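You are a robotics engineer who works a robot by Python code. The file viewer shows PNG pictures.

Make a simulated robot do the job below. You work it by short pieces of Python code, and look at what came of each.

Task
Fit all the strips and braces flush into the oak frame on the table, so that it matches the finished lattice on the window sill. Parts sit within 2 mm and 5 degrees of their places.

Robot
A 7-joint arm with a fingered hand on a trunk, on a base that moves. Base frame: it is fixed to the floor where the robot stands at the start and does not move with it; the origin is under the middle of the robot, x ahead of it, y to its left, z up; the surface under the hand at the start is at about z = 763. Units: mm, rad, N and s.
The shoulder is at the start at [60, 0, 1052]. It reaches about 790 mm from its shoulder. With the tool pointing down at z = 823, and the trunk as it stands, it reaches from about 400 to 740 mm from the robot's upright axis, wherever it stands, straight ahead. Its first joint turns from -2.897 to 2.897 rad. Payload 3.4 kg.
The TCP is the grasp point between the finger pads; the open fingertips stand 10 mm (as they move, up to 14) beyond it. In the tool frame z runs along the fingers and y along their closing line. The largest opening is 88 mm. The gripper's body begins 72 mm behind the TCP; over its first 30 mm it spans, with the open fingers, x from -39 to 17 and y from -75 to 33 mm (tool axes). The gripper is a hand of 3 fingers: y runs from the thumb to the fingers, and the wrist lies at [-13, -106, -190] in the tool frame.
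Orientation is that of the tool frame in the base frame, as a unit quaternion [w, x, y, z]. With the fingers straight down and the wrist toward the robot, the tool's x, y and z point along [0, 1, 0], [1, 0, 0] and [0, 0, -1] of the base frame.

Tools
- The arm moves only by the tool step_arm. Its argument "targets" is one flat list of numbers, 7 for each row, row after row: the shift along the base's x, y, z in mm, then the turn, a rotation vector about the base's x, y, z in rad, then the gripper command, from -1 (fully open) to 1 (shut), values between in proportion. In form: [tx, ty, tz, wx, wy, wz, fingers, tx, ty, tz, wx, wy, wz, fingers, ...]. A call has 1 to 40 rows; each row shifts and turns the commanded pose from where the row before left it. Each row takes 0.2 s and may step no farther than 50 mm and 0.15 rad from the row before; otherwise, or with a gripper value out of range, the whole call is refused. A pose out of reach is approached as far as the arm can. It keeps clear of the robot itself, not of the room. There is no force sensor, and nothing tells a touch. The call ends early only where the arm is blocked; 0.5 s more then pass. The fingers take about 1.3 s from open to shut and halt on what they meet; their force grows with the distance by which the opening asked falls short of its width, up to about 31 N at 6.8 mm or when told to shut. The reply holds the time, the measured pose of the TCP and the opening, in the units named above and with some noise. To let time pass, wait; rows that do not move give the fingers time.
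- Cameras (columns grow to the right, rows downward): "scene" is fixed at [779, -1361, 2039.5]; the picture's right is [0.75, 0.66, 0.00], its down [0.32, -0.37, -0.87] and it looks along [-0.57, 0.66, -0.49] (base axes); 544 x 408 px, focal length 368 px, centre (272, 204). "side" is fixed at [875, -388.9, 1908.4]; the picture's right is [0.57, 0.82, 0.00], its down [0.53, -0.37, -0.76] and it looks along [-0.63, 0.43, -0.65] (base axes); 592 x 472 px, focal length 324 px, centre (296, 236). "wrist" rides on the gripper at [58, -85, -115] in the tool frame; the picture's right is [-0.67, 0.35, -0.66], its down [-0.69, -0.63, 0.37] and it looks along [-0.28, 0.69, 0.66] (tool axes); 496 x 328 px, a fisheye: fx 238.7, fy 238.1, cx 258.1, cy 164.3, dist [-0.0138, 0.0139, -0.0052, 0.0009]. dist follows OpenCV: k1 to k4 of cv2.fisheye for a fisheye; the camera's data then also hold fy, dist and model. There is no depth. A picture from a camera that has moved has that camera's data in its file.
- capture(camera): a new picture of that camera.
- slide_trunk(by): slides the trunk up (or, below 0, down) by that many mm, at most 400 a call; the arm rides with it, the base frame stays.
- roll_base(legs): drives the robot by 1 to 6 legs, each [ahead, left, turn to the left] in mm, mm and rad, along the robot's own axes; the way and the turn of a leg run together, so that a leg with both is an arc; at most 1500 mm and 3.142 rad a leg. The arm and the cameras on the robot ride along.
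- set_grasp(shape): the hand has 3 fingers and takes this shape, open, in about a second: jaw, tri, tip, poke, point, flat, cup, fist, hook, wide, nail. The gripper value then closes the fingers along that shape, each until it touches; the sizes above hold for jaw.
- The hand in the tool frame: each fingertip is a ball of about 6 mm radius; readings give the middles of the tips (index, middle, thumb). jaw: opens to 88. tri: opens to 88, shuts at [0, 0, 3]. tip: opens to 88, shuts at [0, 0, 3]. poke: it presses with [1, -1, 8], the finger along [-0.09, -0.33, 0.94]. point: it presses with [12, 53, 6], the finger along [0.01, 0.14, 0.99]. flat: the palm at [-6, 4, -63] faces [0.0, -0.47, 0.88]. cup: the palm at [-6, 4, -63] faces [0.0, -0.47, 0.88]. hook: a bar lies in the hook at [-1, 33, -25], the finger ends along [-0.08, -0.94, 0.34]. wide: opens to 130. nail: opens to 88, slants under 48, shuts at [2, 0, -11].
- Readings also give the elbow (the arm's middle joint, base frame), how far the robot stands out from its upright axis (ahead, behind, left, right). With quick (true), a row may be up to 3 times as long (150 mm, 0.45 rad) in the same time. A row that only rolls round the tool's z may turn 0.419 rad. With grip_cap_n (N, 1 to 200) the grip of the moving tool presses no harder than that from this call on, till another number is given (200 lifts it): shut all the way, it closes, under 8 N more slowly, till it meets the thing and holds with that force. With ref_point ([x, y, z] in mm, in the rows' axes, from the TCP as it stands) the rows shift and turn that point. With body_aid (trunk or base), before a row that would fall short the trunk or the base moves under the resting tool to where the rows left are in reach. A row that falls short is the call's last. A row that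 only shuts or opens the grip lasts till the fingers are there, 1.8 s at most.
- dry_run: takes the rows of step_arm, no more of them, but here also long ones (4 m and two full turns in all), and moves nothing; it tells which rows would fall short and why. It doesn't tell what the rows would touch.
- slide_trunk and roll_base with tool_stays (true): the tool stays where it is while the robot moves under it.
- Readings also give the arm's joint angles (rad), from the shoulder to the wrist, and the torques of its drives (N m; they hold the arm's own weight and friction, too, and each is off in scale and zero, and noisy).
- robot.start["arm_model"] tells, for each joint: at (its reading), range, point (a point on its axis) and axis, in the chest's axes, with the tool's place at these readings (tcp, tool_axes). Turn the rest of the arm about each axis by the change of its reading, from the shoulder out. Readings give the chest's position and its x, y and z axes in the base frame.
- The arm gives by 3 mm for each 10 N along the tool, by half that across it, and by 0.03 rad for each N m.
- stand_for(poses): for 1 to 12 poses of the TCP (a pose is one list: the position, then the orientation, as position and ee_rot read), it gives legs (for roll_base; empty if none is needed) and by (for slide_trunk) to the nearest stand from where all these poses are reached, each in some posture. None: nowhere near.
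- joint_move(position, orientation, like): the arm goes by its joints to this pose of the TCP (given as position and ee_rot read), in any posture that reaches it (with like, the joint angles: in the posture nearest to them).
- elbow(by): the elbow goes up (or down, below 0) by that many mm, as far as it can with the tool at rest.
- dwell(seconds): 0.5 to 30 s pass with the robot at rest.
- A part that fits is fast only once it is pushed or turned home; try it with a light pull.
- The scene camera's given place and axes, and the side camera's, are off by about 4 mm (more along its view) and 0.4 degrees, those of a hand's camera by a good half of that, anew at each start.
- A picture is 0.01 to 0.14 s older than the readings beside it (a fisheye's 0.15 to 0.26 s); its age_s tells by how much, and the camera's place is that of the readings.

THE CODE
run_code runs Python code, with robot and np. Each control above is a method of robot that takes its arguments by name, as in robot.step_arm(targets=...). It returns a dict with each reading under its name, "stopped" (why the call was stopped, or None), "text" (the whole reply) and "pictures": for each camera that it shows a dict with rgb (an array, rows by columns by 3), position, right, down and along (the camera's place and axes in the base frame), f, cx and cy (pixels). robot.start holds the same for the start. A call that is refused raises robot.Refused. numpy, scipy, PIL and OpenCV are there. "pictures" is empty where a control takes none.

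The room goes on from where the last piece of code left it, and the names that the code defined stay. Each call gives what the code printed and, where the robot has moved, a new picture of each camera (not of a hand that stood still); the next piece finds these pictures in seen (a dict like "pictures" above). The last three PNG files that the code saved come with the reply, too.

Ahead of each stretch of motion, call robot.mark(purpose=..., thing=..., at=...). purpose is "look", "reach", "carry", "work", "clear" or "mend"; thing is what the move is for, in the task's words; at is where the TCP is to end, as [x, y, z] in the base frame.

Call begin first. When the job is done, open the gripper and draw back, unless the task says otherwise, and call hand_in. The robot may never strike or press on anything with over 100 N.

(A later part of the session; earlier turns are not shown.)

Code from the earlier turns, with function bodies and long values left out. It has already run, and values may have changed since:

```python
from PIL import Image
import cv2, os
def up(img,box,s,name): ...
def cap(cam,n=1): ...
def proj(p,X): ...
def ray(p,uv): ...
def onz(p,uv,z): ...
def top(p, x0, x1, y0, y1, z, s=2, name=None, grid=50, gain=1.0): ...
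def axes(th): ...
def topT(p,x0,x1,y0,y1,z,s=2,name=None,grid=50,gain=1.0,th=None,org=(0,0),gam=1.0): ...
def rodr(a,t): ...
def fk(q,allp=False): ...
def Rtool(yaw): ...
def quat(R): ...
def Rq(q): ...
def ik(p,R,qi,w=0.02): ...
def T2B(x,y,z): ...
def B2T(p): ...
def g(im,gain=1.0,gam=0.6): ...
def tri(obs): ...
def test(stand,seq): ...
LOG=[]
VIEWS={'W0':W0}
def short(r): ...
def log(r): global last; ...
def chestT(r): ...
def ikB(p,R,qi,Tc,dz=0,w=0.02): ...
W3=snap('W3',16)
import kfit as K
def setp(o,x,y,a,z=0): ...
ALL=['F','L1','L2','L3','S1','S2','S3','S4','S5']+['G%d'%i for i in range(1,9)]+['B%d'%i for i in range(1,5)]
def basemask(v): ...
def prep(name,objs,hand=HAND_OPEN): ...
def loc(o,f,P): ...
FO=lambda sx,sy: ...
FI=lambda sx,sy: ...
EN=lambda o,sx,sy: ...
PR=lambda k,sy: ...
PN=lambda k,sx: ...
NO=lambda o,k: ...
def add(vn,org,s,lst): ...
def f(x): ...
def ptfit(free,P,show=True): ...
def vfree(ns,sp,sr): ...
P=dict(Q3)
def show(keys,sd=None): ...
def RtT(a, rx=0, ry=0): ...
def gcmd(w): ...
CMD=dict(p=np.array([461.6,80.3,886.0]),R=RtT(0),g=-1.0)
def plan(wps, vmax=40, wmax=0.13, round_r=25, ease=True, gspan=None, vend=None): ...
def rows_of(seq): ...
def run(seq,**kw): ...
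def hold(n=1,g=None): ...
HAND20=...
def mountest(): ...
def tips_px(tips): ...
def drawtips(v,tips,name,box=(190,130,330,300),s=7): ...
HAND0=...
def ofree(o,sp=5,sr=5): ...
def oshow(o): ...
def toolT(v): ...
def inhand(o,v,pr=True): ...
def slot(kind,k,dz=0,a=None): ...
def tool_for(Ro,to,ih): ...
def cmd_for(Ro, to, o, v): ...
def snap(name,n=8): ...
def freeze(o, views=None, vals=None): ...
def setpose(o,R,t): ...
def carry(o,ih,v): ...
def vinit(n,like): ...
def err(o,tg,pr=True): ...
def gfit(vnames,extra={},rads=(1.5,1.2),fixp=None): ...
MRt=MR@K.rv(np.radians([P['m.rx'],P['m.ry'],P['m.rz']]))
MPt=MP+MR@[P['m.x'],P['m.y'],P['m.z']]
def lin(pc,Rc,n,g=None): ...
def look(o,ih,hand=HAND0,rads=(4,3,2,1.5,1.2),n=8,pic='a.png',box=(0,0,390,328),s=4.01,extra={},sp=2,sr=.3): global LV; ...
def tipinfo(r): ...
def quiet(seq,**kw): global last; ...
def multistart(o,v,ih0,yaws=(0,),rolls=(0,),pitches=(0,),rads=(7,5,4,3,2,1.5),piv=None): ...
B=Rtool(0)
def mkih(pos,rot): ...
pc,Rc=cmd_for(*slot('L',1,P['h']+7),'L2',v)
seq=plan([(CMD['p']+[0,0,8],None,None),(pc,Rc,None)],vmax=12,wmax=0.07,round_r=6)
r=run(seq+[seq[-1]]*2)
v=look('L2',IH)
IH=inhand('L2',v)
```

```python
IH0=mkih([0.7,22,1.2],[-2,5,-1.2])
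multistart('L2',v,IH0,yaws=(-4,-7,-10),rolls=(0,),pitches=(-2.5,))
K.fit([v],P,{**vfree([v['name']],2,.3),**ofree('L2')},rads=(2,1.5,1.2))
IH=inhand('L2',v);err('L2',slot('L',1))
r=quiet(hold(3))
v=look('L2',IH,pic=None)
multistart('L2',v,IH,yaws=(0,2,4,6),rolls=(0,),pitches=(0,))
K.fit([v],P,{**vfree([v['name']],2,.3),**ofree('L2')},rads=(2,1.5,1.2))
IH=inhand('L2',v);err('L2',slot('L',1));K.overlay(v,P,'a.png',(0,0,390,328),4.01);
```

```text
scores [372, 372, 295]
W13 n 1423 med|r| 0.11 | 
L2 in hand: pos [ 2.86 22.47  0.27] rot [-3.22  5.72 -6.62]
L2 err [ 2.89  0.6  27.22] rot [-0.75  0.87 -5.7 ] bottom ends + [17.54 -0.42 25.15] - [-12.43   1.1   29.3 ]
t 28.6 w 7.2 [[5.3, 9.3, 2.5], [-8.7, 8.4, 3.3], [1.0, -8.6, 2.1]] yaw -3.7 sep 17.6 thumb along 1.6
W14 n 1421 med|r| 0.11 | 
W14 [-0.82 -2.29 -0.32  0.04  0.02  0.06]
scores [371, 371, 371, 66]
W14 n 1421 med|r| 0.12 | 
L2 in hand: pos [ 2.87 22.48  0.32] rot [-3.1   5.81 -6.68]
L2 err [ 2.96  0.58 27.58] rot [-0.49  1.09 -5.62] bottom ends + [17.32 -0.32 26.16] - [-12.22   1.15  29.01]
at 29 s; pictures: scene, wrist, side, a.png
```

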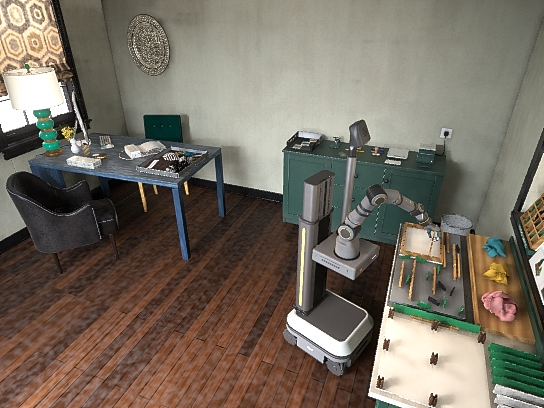

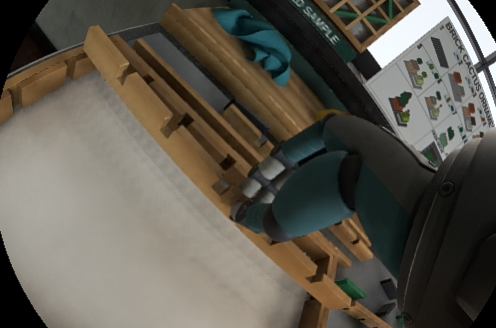

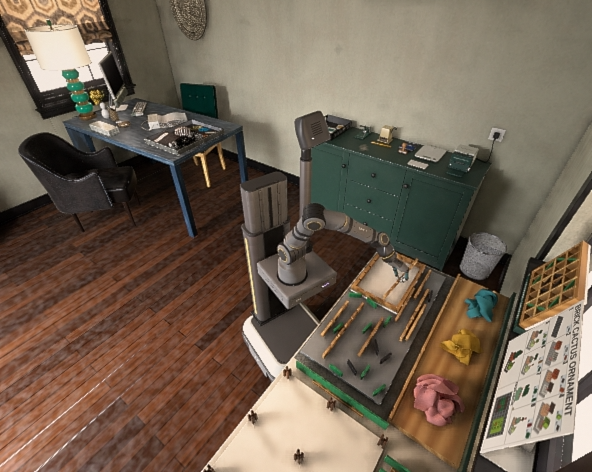

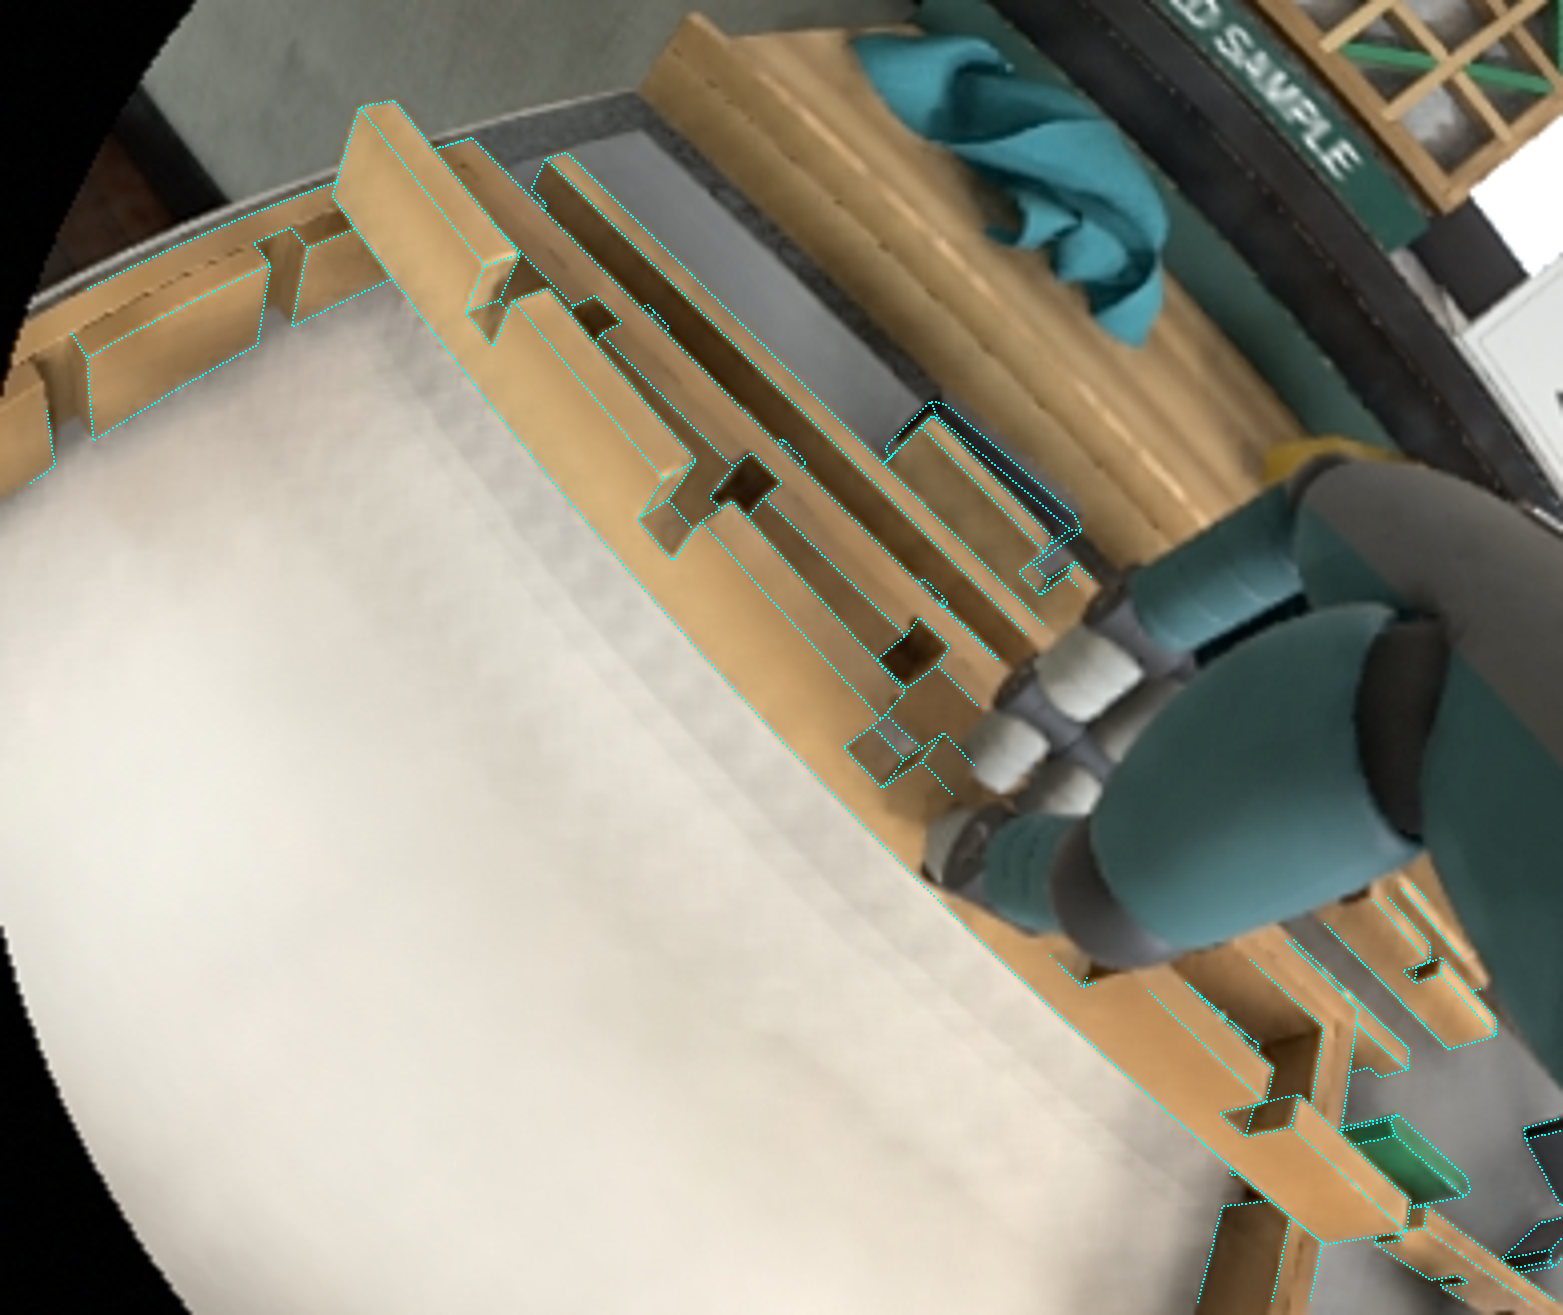

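```python
pc,Rc=cmd_for(*slot('L',1,P['h']+3),'L2',v)
seq=lin(pc,Rc,5);r=run(seq+[seq[-1]]*3);tipinfo(r)
v=look('L2',IH,pic=None)
multistart('L2',v,IH,yaws=(-2,0,2),rolls=(0,),pitches=(0,))
K.fit([v],P,{**vfree([v['name']],2,.3),**ofree('L2')},rads=(2,1.5,1.2))
IH=inhand('L2',v);err('L2',slot('L',1));K.overlay(v,P,'a.png',(0,0,390,328),4.01);
```

```text
t 30.3 T [488.3 407.2 831.8] rot deg [ 4.41 -4.48  7.86] w 8.2 stopped None
  q [-0.037, 0.335, 0.88, 1.981, -1.234, 0.475, 1.361] tau [0.97, -6.51, 2.3, -4.13, -0.17, -0.04, 0.06] chest [-71.2, 202.6, 921.8]
  read-cmd [ 0.5 -0.8 -2.3] [-0.2   0.19  0.09] rows 8
t 30.3 w 8.2 [[5.3, 9.3, 2.5], [-8.7, 8.4, 3.3], [1.0, -8.6, 2.1]] yaw -3.7 sep 17.6 thumb along 1.6
W15 n 1461 med|r| 0.11 | 
W15 [ 0.32 -0.89  0.03 -0.07 -0.1   0.04]
scores [375, 375, 283]
W15 n 1460 med|r| 0.11 | 
L2 in hand: pos [ 2.95 22.13 -0.44] rot [-6.57  5.38 -6.45]
L2 err [ 0.56 -0.42 23.43] rot [-3.8  -0.57  0.27] bottom ends + [ 0.11 -2.16 13.47] - [ 1.45 -1.5  33.49]
at 30 s; pictures: scene, wrist, side, a.png
```

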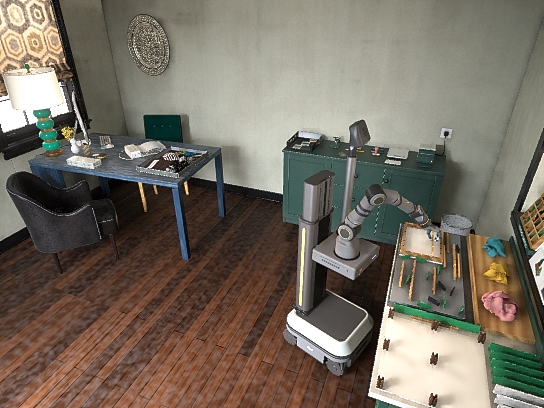

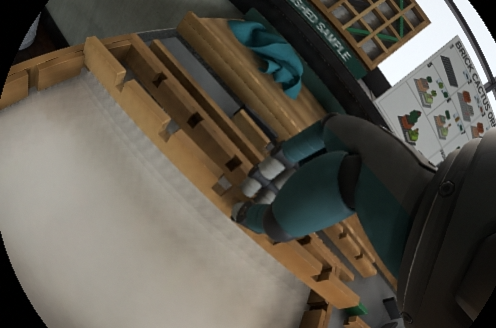

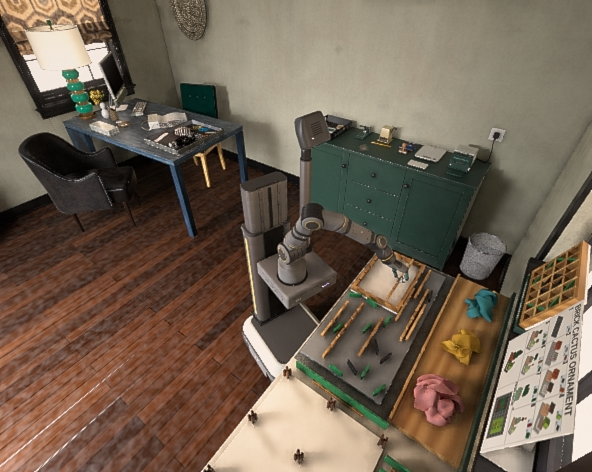

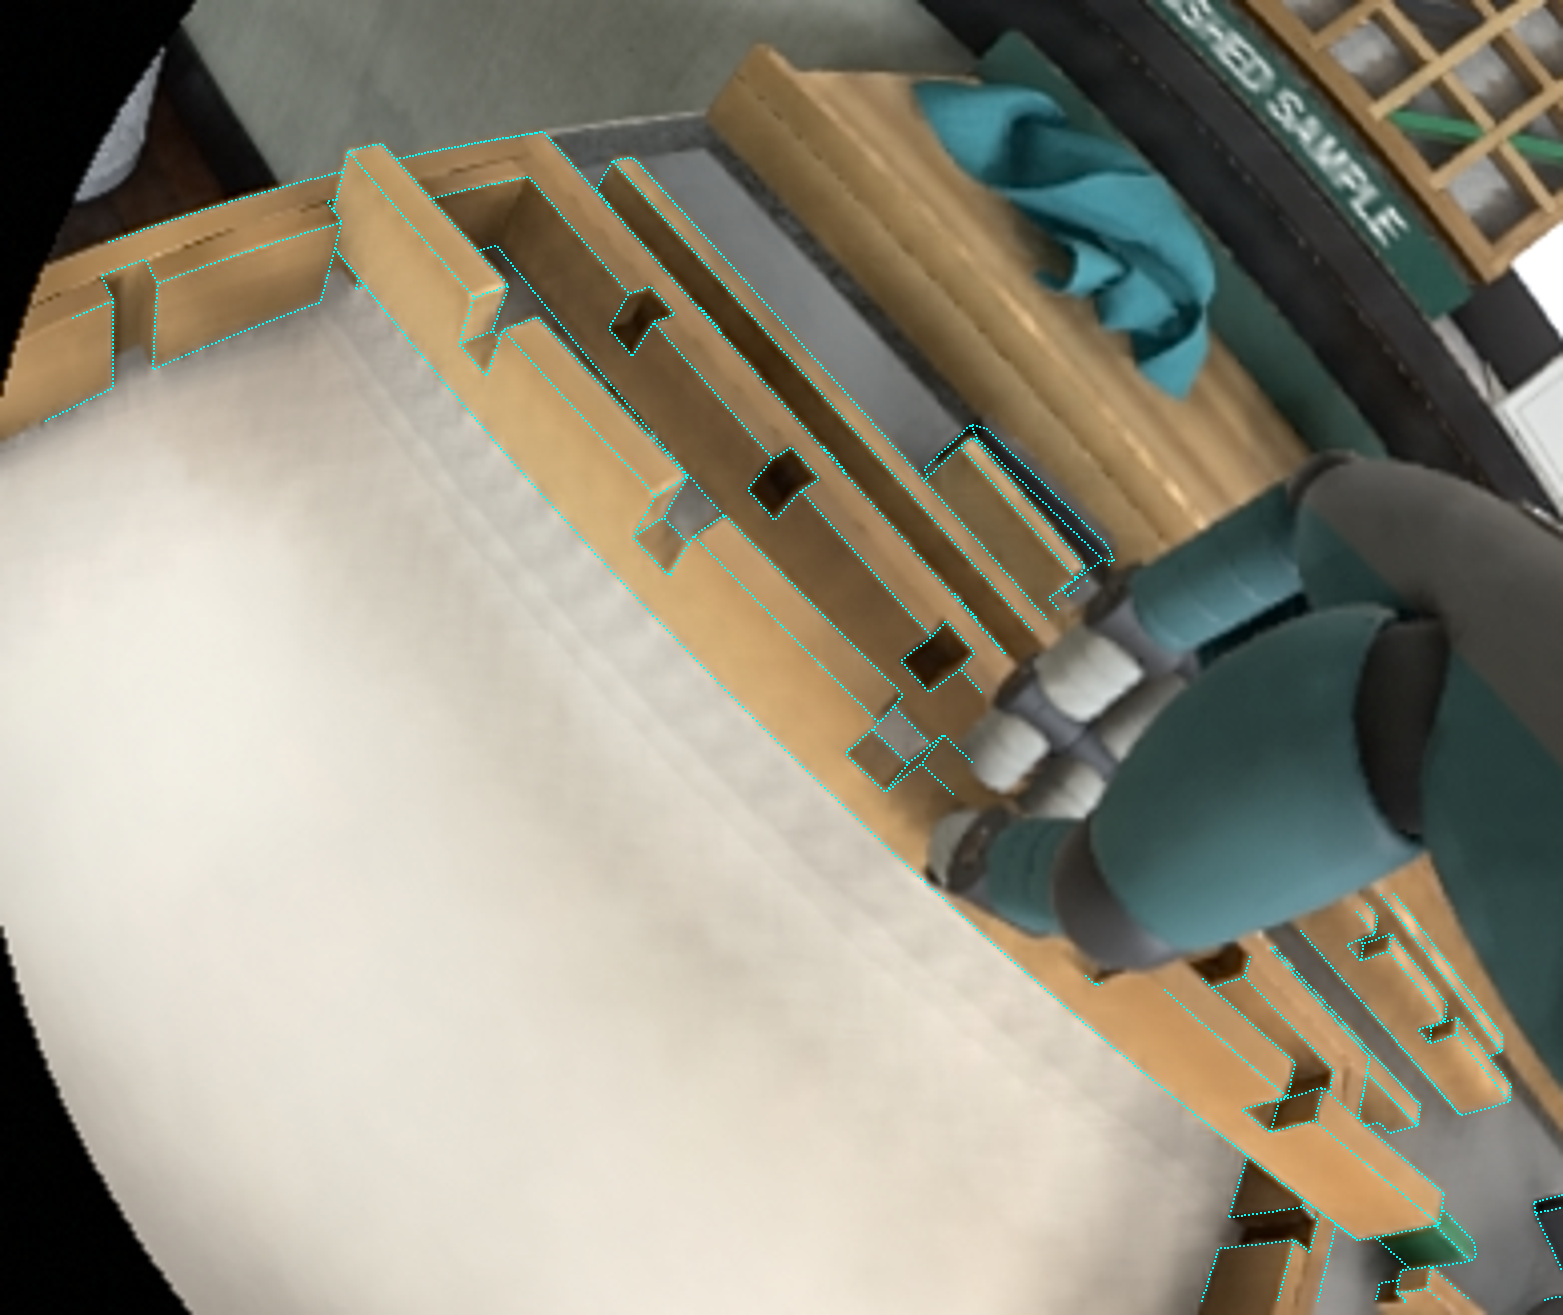

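```python
def tslot(kind,k,dz,dx=0,dy=0,rx=0,ry=0,rz=0,flip=False):
    R,t=slot(kind,k,dz)
    if flip:R=R@K.rv([0,0,np.pi])
    return R@K.rv(np.radians([rx,ry,rz])),t+R@[dx,dy,0]
def relook(o,ih,tg,yaws=(0,),pitches=(0,),rolls=(0,),hand=HAND0,pic='a.png',**kw):
    v=look(o,ih,pic=None,hand=hand,**kw)
    if len(yaws)*len(pitches)*len(rolls)>1:
        multistart(o,v,ih,yaws=yaws,rolls=rolls,pitches=pitches)
        K.fit([v],P,{**vfree([v['name']],2,.3),**ofree(o)},rads=(2,1.5,1.2))
    ih=inhand(o,v)
    if tg is not None: err(o,tg)
    if pic:K.overlay(v,P,pic,(0,0,390,328),3.01)
    return v,ih
pc,Rc=cmd_for(*tslot('L',1,17.5,dy=0.9,rx=-1.6),'L2',v)
seq=lin(pc,Rc,4);r=run(seq+[seq[-1]]*2,grip_cap_n=9);tipinfo(r)
v,IH=relook('L2',IH,slot('L',1),pitches=(-2,0,2))
```

```text
t 31.6 T [487.1 409.1 827.1] rot deg [ 6.55 -3.48  7.44] w 8.1 stopped None
  q [-0.038, 0.342, 0.862, 1.997, -1.26, 0.429, 1.415] tau [0.34, -6.24, 2.93, -4.72, -0.01, -0.36, 0.08] chest [-71.2, 202.5, 921.8]
  read-cmd [-0.1 -0.3 -0.2] [-0.05  0.03  0.09] rows 6
t 31.6 w 8.1 [[5.3, 9.3, 2.5], [-8.7, 8.4, 3.3], [1.4, -7.8, 1.2]] yaw -3.7 sep 16.8 thumb along 2.0
W16 n 1441 med|r| 0.11 | 
W16 [-1.26 -1.96 -0.11 -0.17 -0.1   0.01]
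scores [378, 378, 377]
W16 n 1443 med|r| 0.11 | 
L2 in hand: pos [ 3.27 22.05 -0.48] rot [-6.69  5.89 -6.43]
L2 err [ 0.2   1.   17.58] rot [-1.73  0.38  0.07] bottom ends + [-0.14  0.29 13.03] - [ 0.25  0.42 22.14]
at 32 s; pictures: scene, wrist, side, a.png
```

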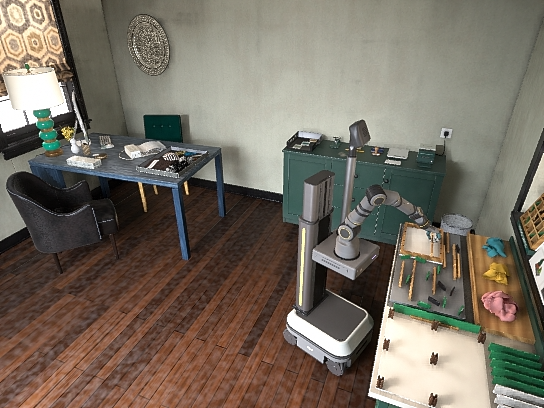

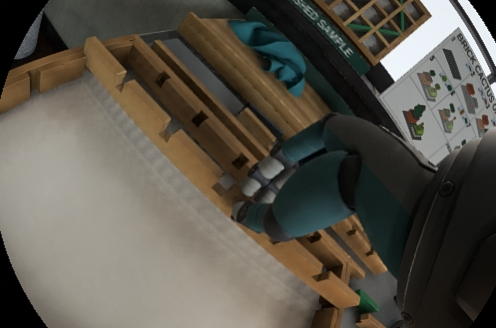

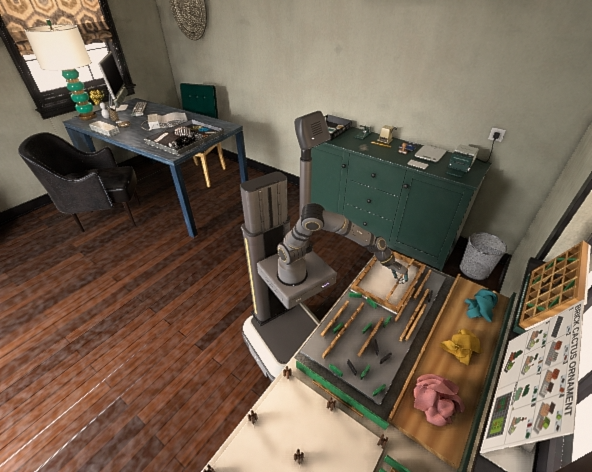

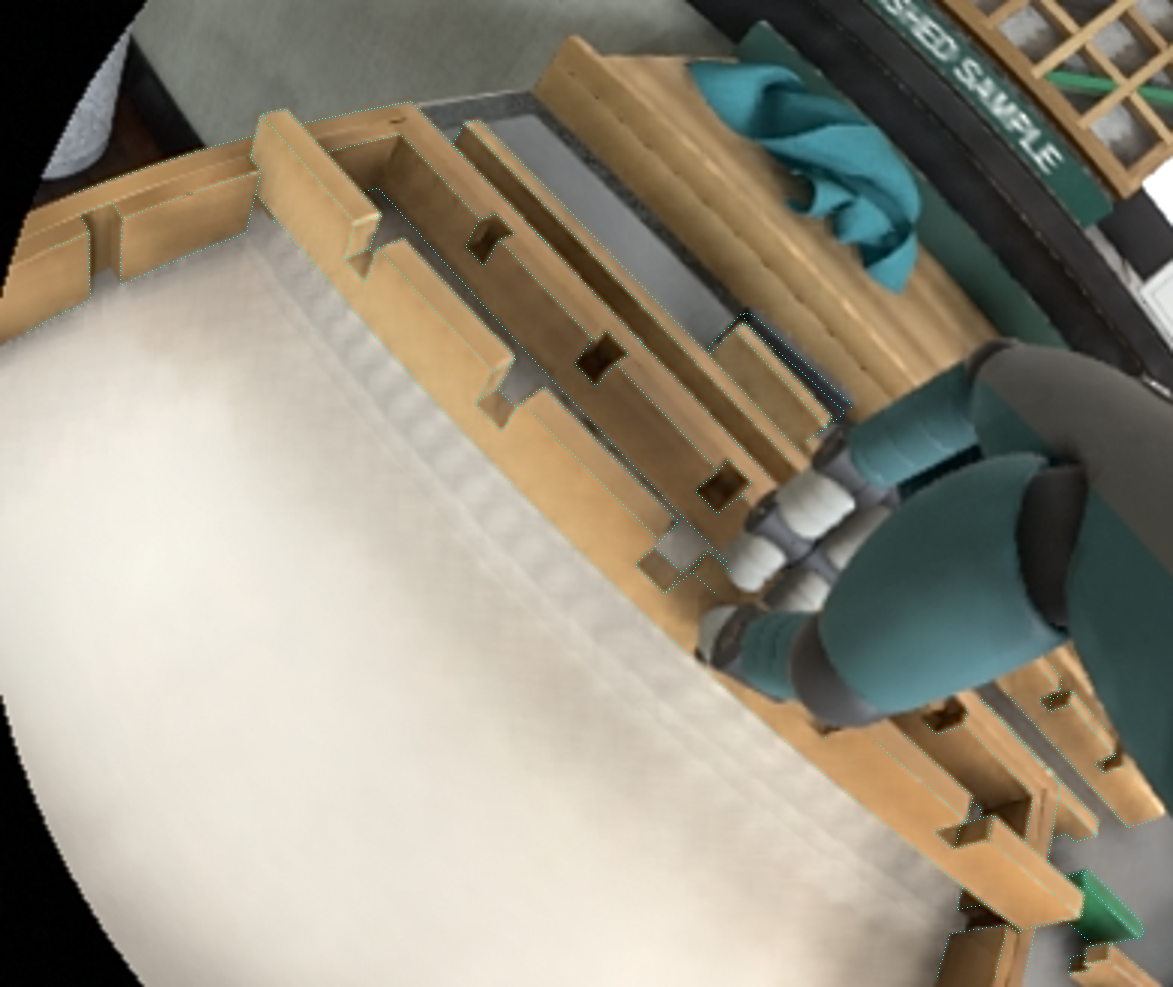

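```python
pc,Rc=cmd_for(*tslot('L',1,12,dy=0.4,rx=0),'L2',v)
seq=lin(pc,Rc,3)
r=run(seq+[seq[-1]]*1);tipinfo(r)
v,IH=relook('L2',IH,slot('L',1),pitches=(-2,0,2),pic=None)
d,e,ends=err('L2',slot('L',1),False)
if max(ends[0][2],ends[1][2])<19:
    pc,Rc=cmd_for(*tslot('L',1,-1.5),'L2',v)
    seq=lin(pc,Rc,4);r=run(seq+[seq[-1]]*2);tipinfo(r)
    v,IH=relook('L2',IH,slot('L',1),pitches=(-2,0,2))
```

```text
t 32.7 T [489.3 408.1 820.8] rot deg [ 8.34 -3.36  7.22] w 8.1 stopped None
  q [-0.052, 0.337, 0.829, 2.021, -1.33, 0.379, 1.501] tau [-0.02, -6.89, 2.34, -4.24, -0.14, -0.39, 0.13] chest [-71.2, 202.5, 921.8]
  read-cmd [ 2.4 -0.8 -0.2] [-0.01  0.07 -0.  ] rows 4
t 32.7 w 8.1 [[5.3, 9.3, 2.5], [-8.7, 8.4, 3.3], [0.0, -6.9, 1.3]] yaw -3.7 sep 15.8 thumb along 0.7
W17 n 1371 med|r| 0.12 | 
W17 [ 1.01 -3.02  0.59 -0.27  0.12  0.06]
scores [343, 342, 342]
W17 n 1369 med|r| 0.12 | 
L2 in hand: pos [ 3.23 22.02 -0.44] rot [-6.54  5.92 -6.38]
L2 err [ 0.08  0.39 12.88] rot [0.08 0.2  0.06] bottom ends + [-0.16  0.42 13.1 ] - [ 0.18  0.42 12.67]
t 34.0 T [487.4 408.9 806.4] rot deg [ 8.37 -3.52  7.32] w 8.2 stopped None
  q [-0.094, 0.358, 0.782, 2.039, -1.445, 0.368, 1.616] tau [-0.35, -5.47, 2.64, -2.38, 0.19, -0.22, 0.07] chest [-71.1, 202.5, 921.8]
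  read-cmd [ 0.6  0.4 -0.3] [0.05 0.1  0.15] rows 6
t 34.0 w 8.2 [[4.8, 9.9, 2.5], [-8.8, 8.9, 2.8], [1.3, -6.7, 0.0]] yaw -4.2 sep 16.3 thumb along 2.1
W18 n 1443 med|r| 0.14 | 
W18 [ 0.   -1.77  1.66  0.1   0.13  0.05]
scores [283, 283, 283]
W18 n 1440 med|r| 0.15 | 
L2 in hand: pos [ 3.88 22.08 -0.63] rot [-6.92  6.09 -6.46]
L2 err [ 0.09  0.32 -0.42] rot [ 0.04  0.17 -0.04] bottom ends + [ 0.13  0.33 -0.32] - [-0.07  0.33 -0.51]
at 34 s; pictures: scene, wrist, side, a.png
```

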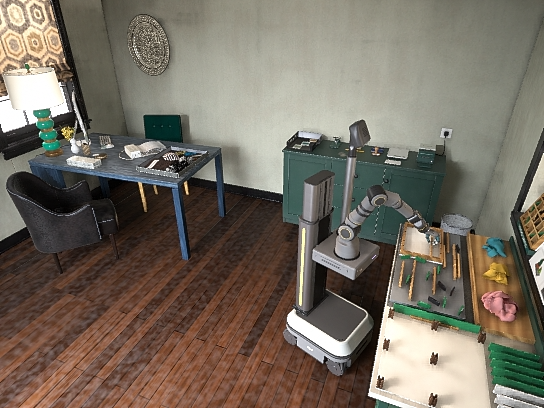

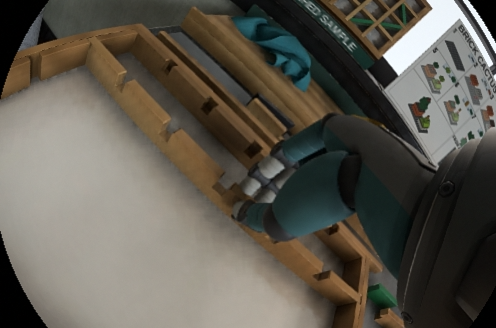

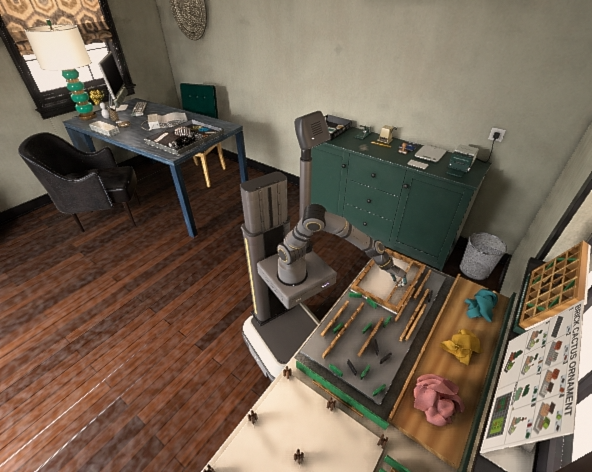

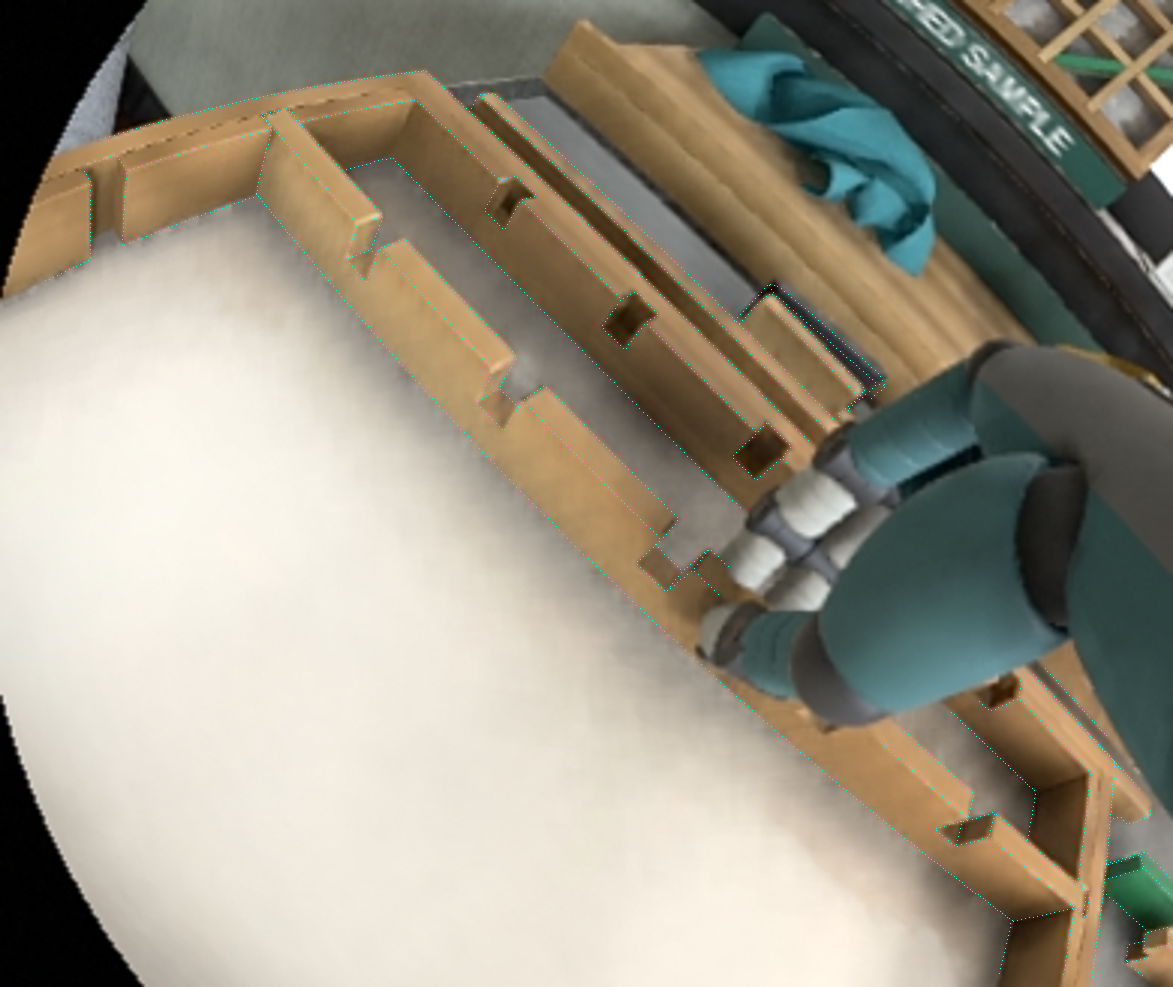

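```python
robot.mark(purpose='work',thing='long strip (press home, light pull)',at=[float(x) for x in T2B(*(CMD['p']))])
p0=CMD['p'].copy();R0=CMD['R']
seq=lin(p0+[0,0,-3],R0,2);r=run(seq+[seq[-1]]*1);tipinfo(r)
seq=lin(p0+[0,0,4.5],R0,3);r=run(seq+[seq[-1]]*2);tipinfo(r)
v,IH=relook('L2',IH,slot('L',1),pitches=(-1,0,1))
```

```text
t 35.1 T [486.3 409.1 805.9] rot deg [ 8.46 -3.59  7.32] w 8.7 stopped None
  q [-0.072, 0.372, 0.808, 2.042, -1.48, 0.377, 1.642] tau [0.3, -3.7, 1.79, -1.75, 0.2, 0.09, -0.03] chest [-71.5, 202.3, 921.7]
  read-cmd [-0.5  0.7  2.2] [0.12 0.01 0.15] rows 3
t 35.1 w 8.7 [[4.8, 9.9, 2.5], [-8.8, 8.9, 2.8], [1.2, -5.8, 1.0]] yaw -4.2 sep 15.4 thumb along 2.1
t 36.2 T [487.3 407.7 810.1] rot deg [ 8.36 -3.52  7.22] w 8.1 stopped None
  q [-0.059, 0.361, 0.82, 2.037, -1.431, 0.379, 1.595] tau [0.79, -7.23, 2.23, -4.35, -0.06, -0.04, 0.0] chest [-71.2, 202.6, 921.6]
  read-cmd [ 0.5 -0.8 -1.1] [0.05 0.11 0.05] rows 5
t 36.2 w 8.1 [[4.8, 9.9, 2.5], [-8.8, 8.9, 2.8], [1.2, -5.8, 1.0]] yaw -4.2 sep 15.4 thumb along 2.1
W19 n 1443 med|r| 0.13 | 
W19 [-0.01 -0.85 -1.05  0.07  0.12  0.04]
scores [290, 289, 289]
W19 n 1445 med|r| 0.12 | 
L2 in hand: pos [ 4.23 22.57  0.39] rot [-7.22  4.54 -6.3 ]
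L2 err [-0.02  0.42  1.67] rot [-0.22 -1.34  0.02] bottom ends + [0.43 0.33 1.09] - [0.54 0.33 2.27]
at 36 s; pictures: scene, wrist, side, a.png
```

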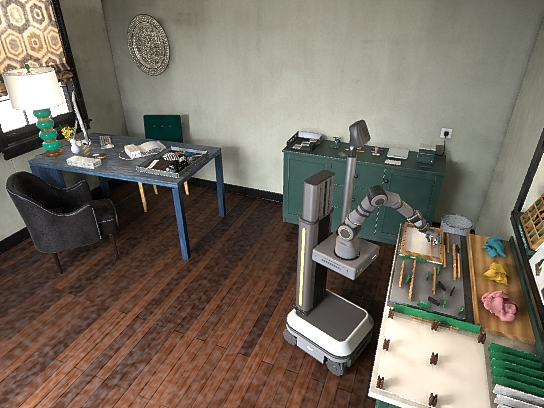

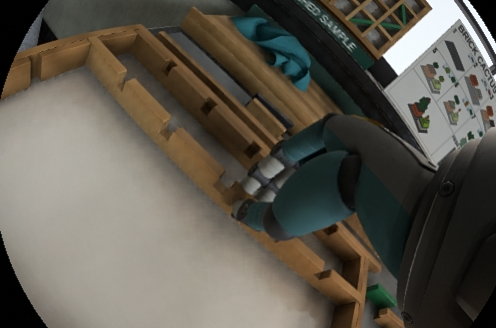

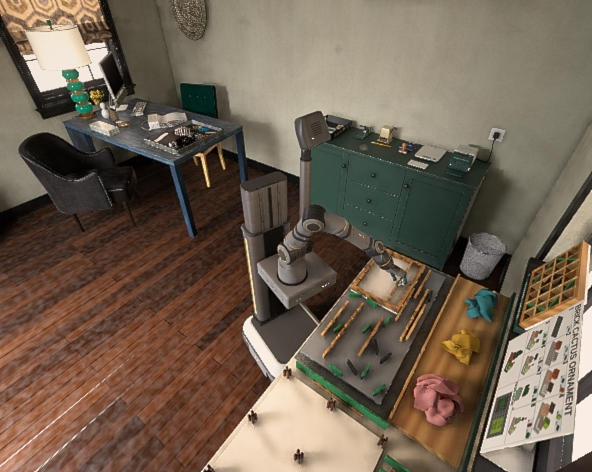

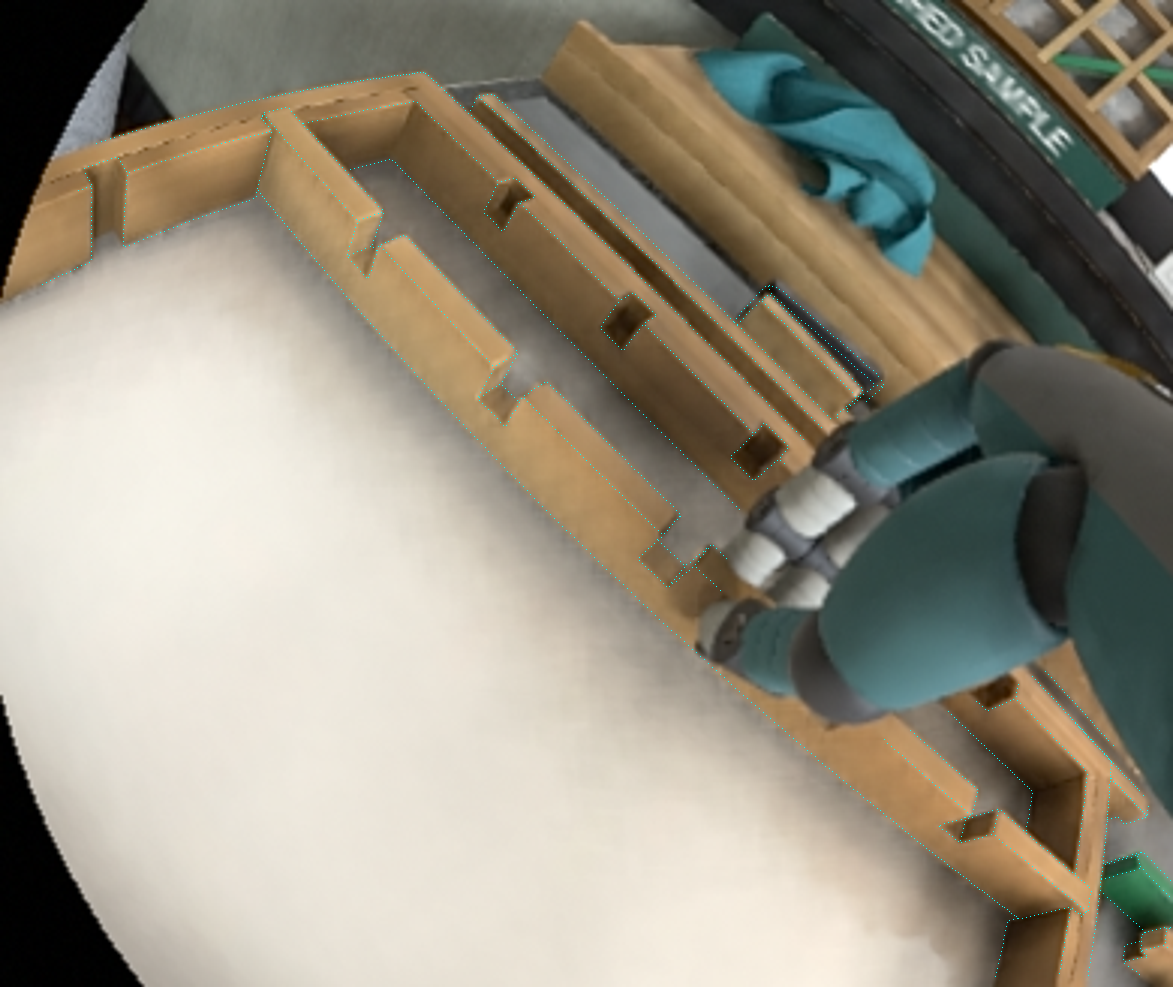

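```python
pc,Rc=cmd_for(*tslot('L',1,-2.0),'L2',v)
seq=lin(pc,Rc,2);r=run(seq+[seq[-1]]*1)
robot.mark(purpose='clear',thing='long strip',at=[float(x) for x in T2B(*(CMD['p']+[0,0,45]))])
r=quiet(hold(1,gcmd(20))+hold(1,gcmd(20)))
freeze('L2',[q for q in VIEWS.values() if 'L2' in q.get('objs',[])]);setpose('L2',*slot('L',1,-0.4))
for o in ALL: print(o,np.round([P[o+'.x'],P[o+'.y'],P[o+'.a']],1),end='; ')
print()
def grasp_pose(o,along,above,roll=0,yawoff=0,flip=False):
    # TCP pose (model axes): 'along' the part from its middle, 'above' its top
    R,t=K.pose(o,P);a=P[o+'.a']+(180 if flip else 0);Rz=K.rv([0,0,np.radians(a+yawoff)])
    return t+K.rv([0,0,np.radians(a)])@[0,along,above],Rz@K.rv([0,np.radians(roll),0])@Rtool(0)
def cmd_to(pt,Rt,v):
    # command that takes the tool (as seen by the camera in view v) to pt,Rt
    R0,p0=toolT(v);c=v['cmd'];return c['p']+(pt-p0),Rt@R0.T@c['R']
pt,Rt=grasp_pose('L1',22,22,roll=-2,yawoff=2)
pc,Rc=cmd_to(pt,Rt,v);print(pt,pc)
p0=CMD['p'].copy()
seq=plan([(p0+[0,0,25],None,None),(p0+[-5,-15,48],None,None),(pc+[4,25,26],Rc,None),(pc,Rc,None)],vmax=42,round_r=18)
robot.mark(purpose='reach',thing='second long strip',at=[float(x) for x in T2B(*(pc-[0,0,28]))])
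r=run(seq+[seq[-1]]*2);tipinfo(r)
v=look(None,None,hand=HAND20,s=3.01)
Rt_,pt_=toolT(v);print('tool',pt_,'want',pt)
```

```text
t 37.1 T [486.7 407.9 807.4] rot deg [ 8.1  -2.33  7.22] w 8.1 stopped None
  q [-0.049, 0.38, 0.833, 2.021, -1.381, 0.389, 1.538] tau [0.99, -6.38, 2.86, -4.47, -0.03, -0.1, 0.04] chest [-71.2, 202.5, 921.6]
  read-cmd [-0.1 -0.2 -0.1] [-0.12 -0.02  0.16] rows 3
t 38.5 w 19.8 [[5.9, 15.5, 2.9], [-9.3, 16.6, 3.3], [0.3, -15.3, 1.6]] yaw 4.1 sep 31.1 thumb along 4.3
F [438.5 427.8   0.9]; L1 [413.9  72.6  -0.3]; L2 [488.  428.6   0.9]; L3 [609.1 312.8   0.8]; S1 [358.6  90.9   0.9]; S2 [514.7 103.4   0.8]; S3 [557.4 328.4   1.8]; S4 [575.5 481.1   1. ]; S5 [628.2 273.3   0.5]; G1 [364.1 246.2 -58.5]; G2 [440.1 253.1  73.7]; G3 [534.2 205.1  -0.4]; G4 [483.9 129.3  -7.9]; G5 [392.   60.1  -7.3]; G6 [478.  -94.   86.9]; G7 [564.6 -37.3  -2.3]; G8 [632.6 -65.5 -17.7]; B1 [619.7 439.   10.7]; B2 [598.9  55.5 -18.1]; B3 [550.9  75.8  38.2]; B4 [518.6 -50.   63.2]; 
[413.975  94.626 824.442] [413.955  96.802 826.872]
t 41.9 T [413.6  95.8 825.6] rot deg [ 0.68 -2.19  1.47] w 19.8 stopped None
  q [0.372, -0.077, 0.255, 2.339, 0.916, 0.386, -1.237] tau [1.1, -4.97, 0.17, -4.15, 0.31, -0.04, 0.04] chest [-71.3, 202.2, 921.6]
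  read-cmd [-0.3 -1.  -1.3] [ 0.12 -0.06 -0.13] rows 13
t 41.9 w 19.8 [[5.9, 15.5, 2.9], [-9.3, 16.6, 3.3], [0.3, -15.3, 1.6]] yaw 4.1 sep 31.1 thumb along 4.3
W20 n 2036 med|r| 0.13 | 
W20 [-0.42  1.24  0.54  0.05 -0.06 -0.03]
tool [413.45   96.147 826.885] want [413.975  94.626 824.442]
at 42 s; pictures: scene, wrist, side, a.png
```

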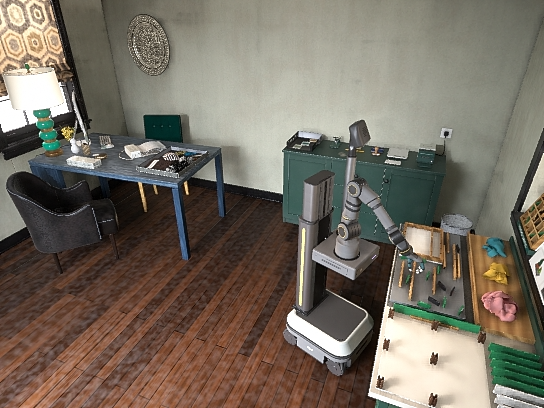

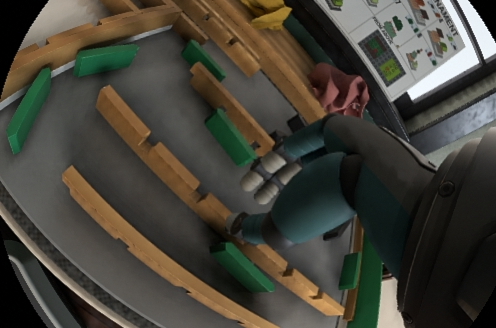

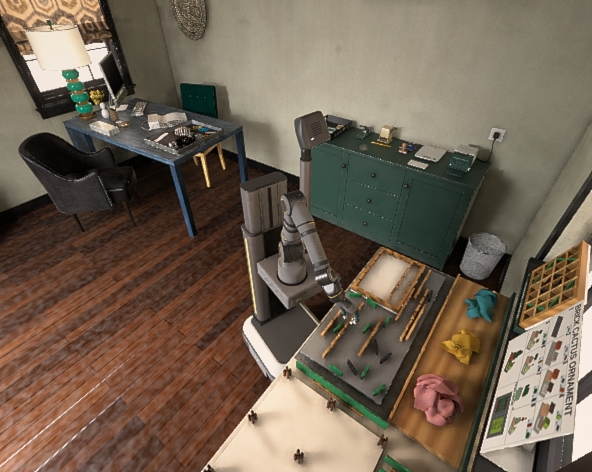

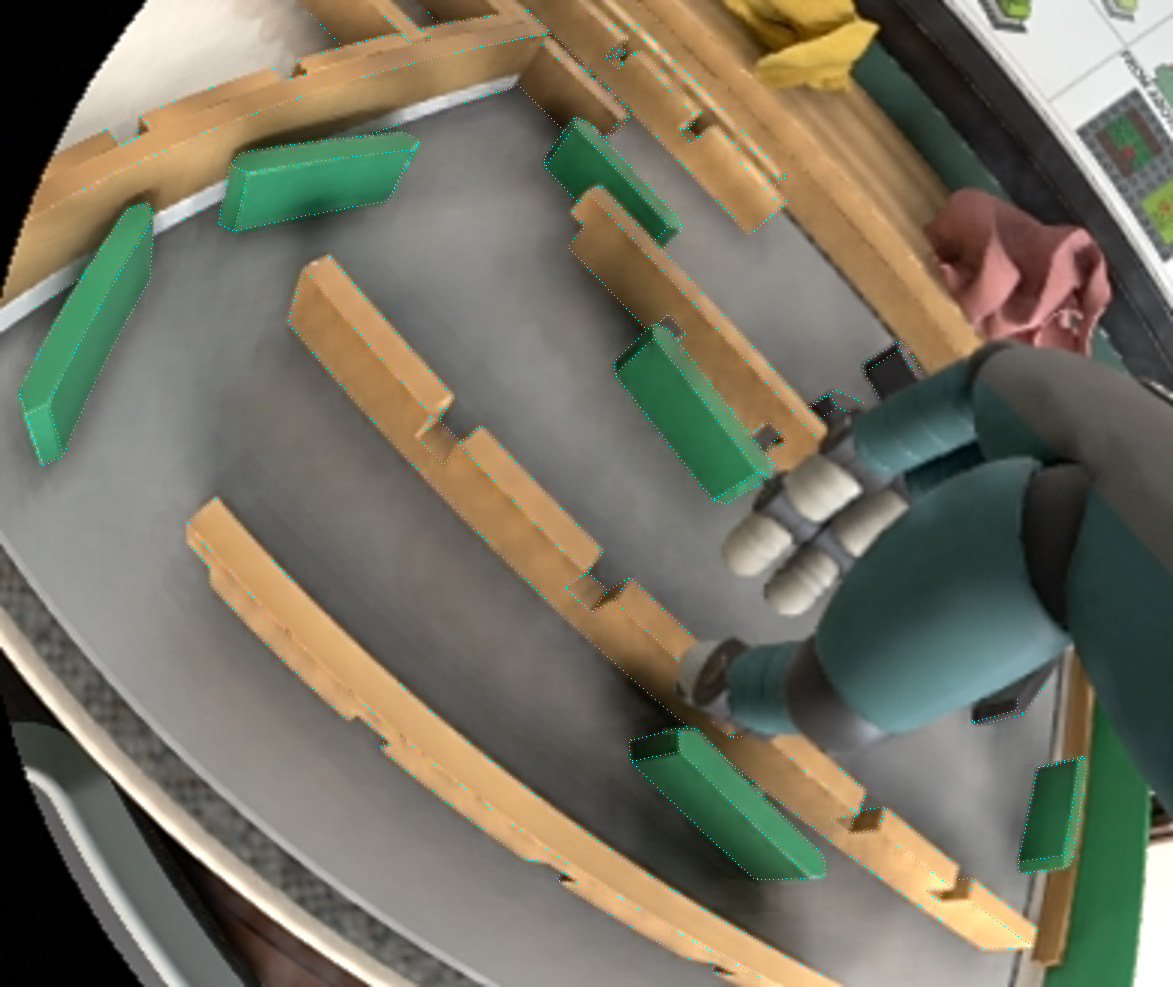

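```python
def tipz(v,tips,off,box=(215,150,305,255),s=12,rad=(6,6,6),gain=1.7):
    im=np.array(Image.fromarray(g(v['rgb'],gain,.8).astype(np.uint8)).crop(box).resize(((box[2]-box[0])*s,(box[3]-box[1])*s),Image.BICUBIC))
    for tp,rr in zip(tips,rad):
        d=(np.array(tp)+off-MPt)@MRt;u=K.pj(v,{},d,(np.eye(3),np.zeros(3)))
        cv2.circle(im,(int((u[0]+.5-box[0])*s),int((u[1]+.5-box[1])*s)),int(rr/np.linalg.norm(d)*238.7*s),(255,0,255),1)
    return im
print(MPt)
v20=snap('W20b',24)
a=tipz(v20,last['fingertips'],[0,0,0],s=9);b=tipz(v20,last['fingertips'],[3.5,0,-1.5],s=9)
Image.fromarray(np.hstack([a,b])).save('a.png')
a=tipz(W3,W3['read']['fingertips'],[0,0,0],box=(190,130,310,300),s=6);b=tipz(W3,W3['read']['fingertips'],[3.5,0,-1.5],box=(190,130,310,300),s=6)
Image.fromarray(np.hstack([a,b])).save('b.png')
```

```text
[  58.679  -86.188 -113.306]
at 42 s; pictures: a.png, b.png
```

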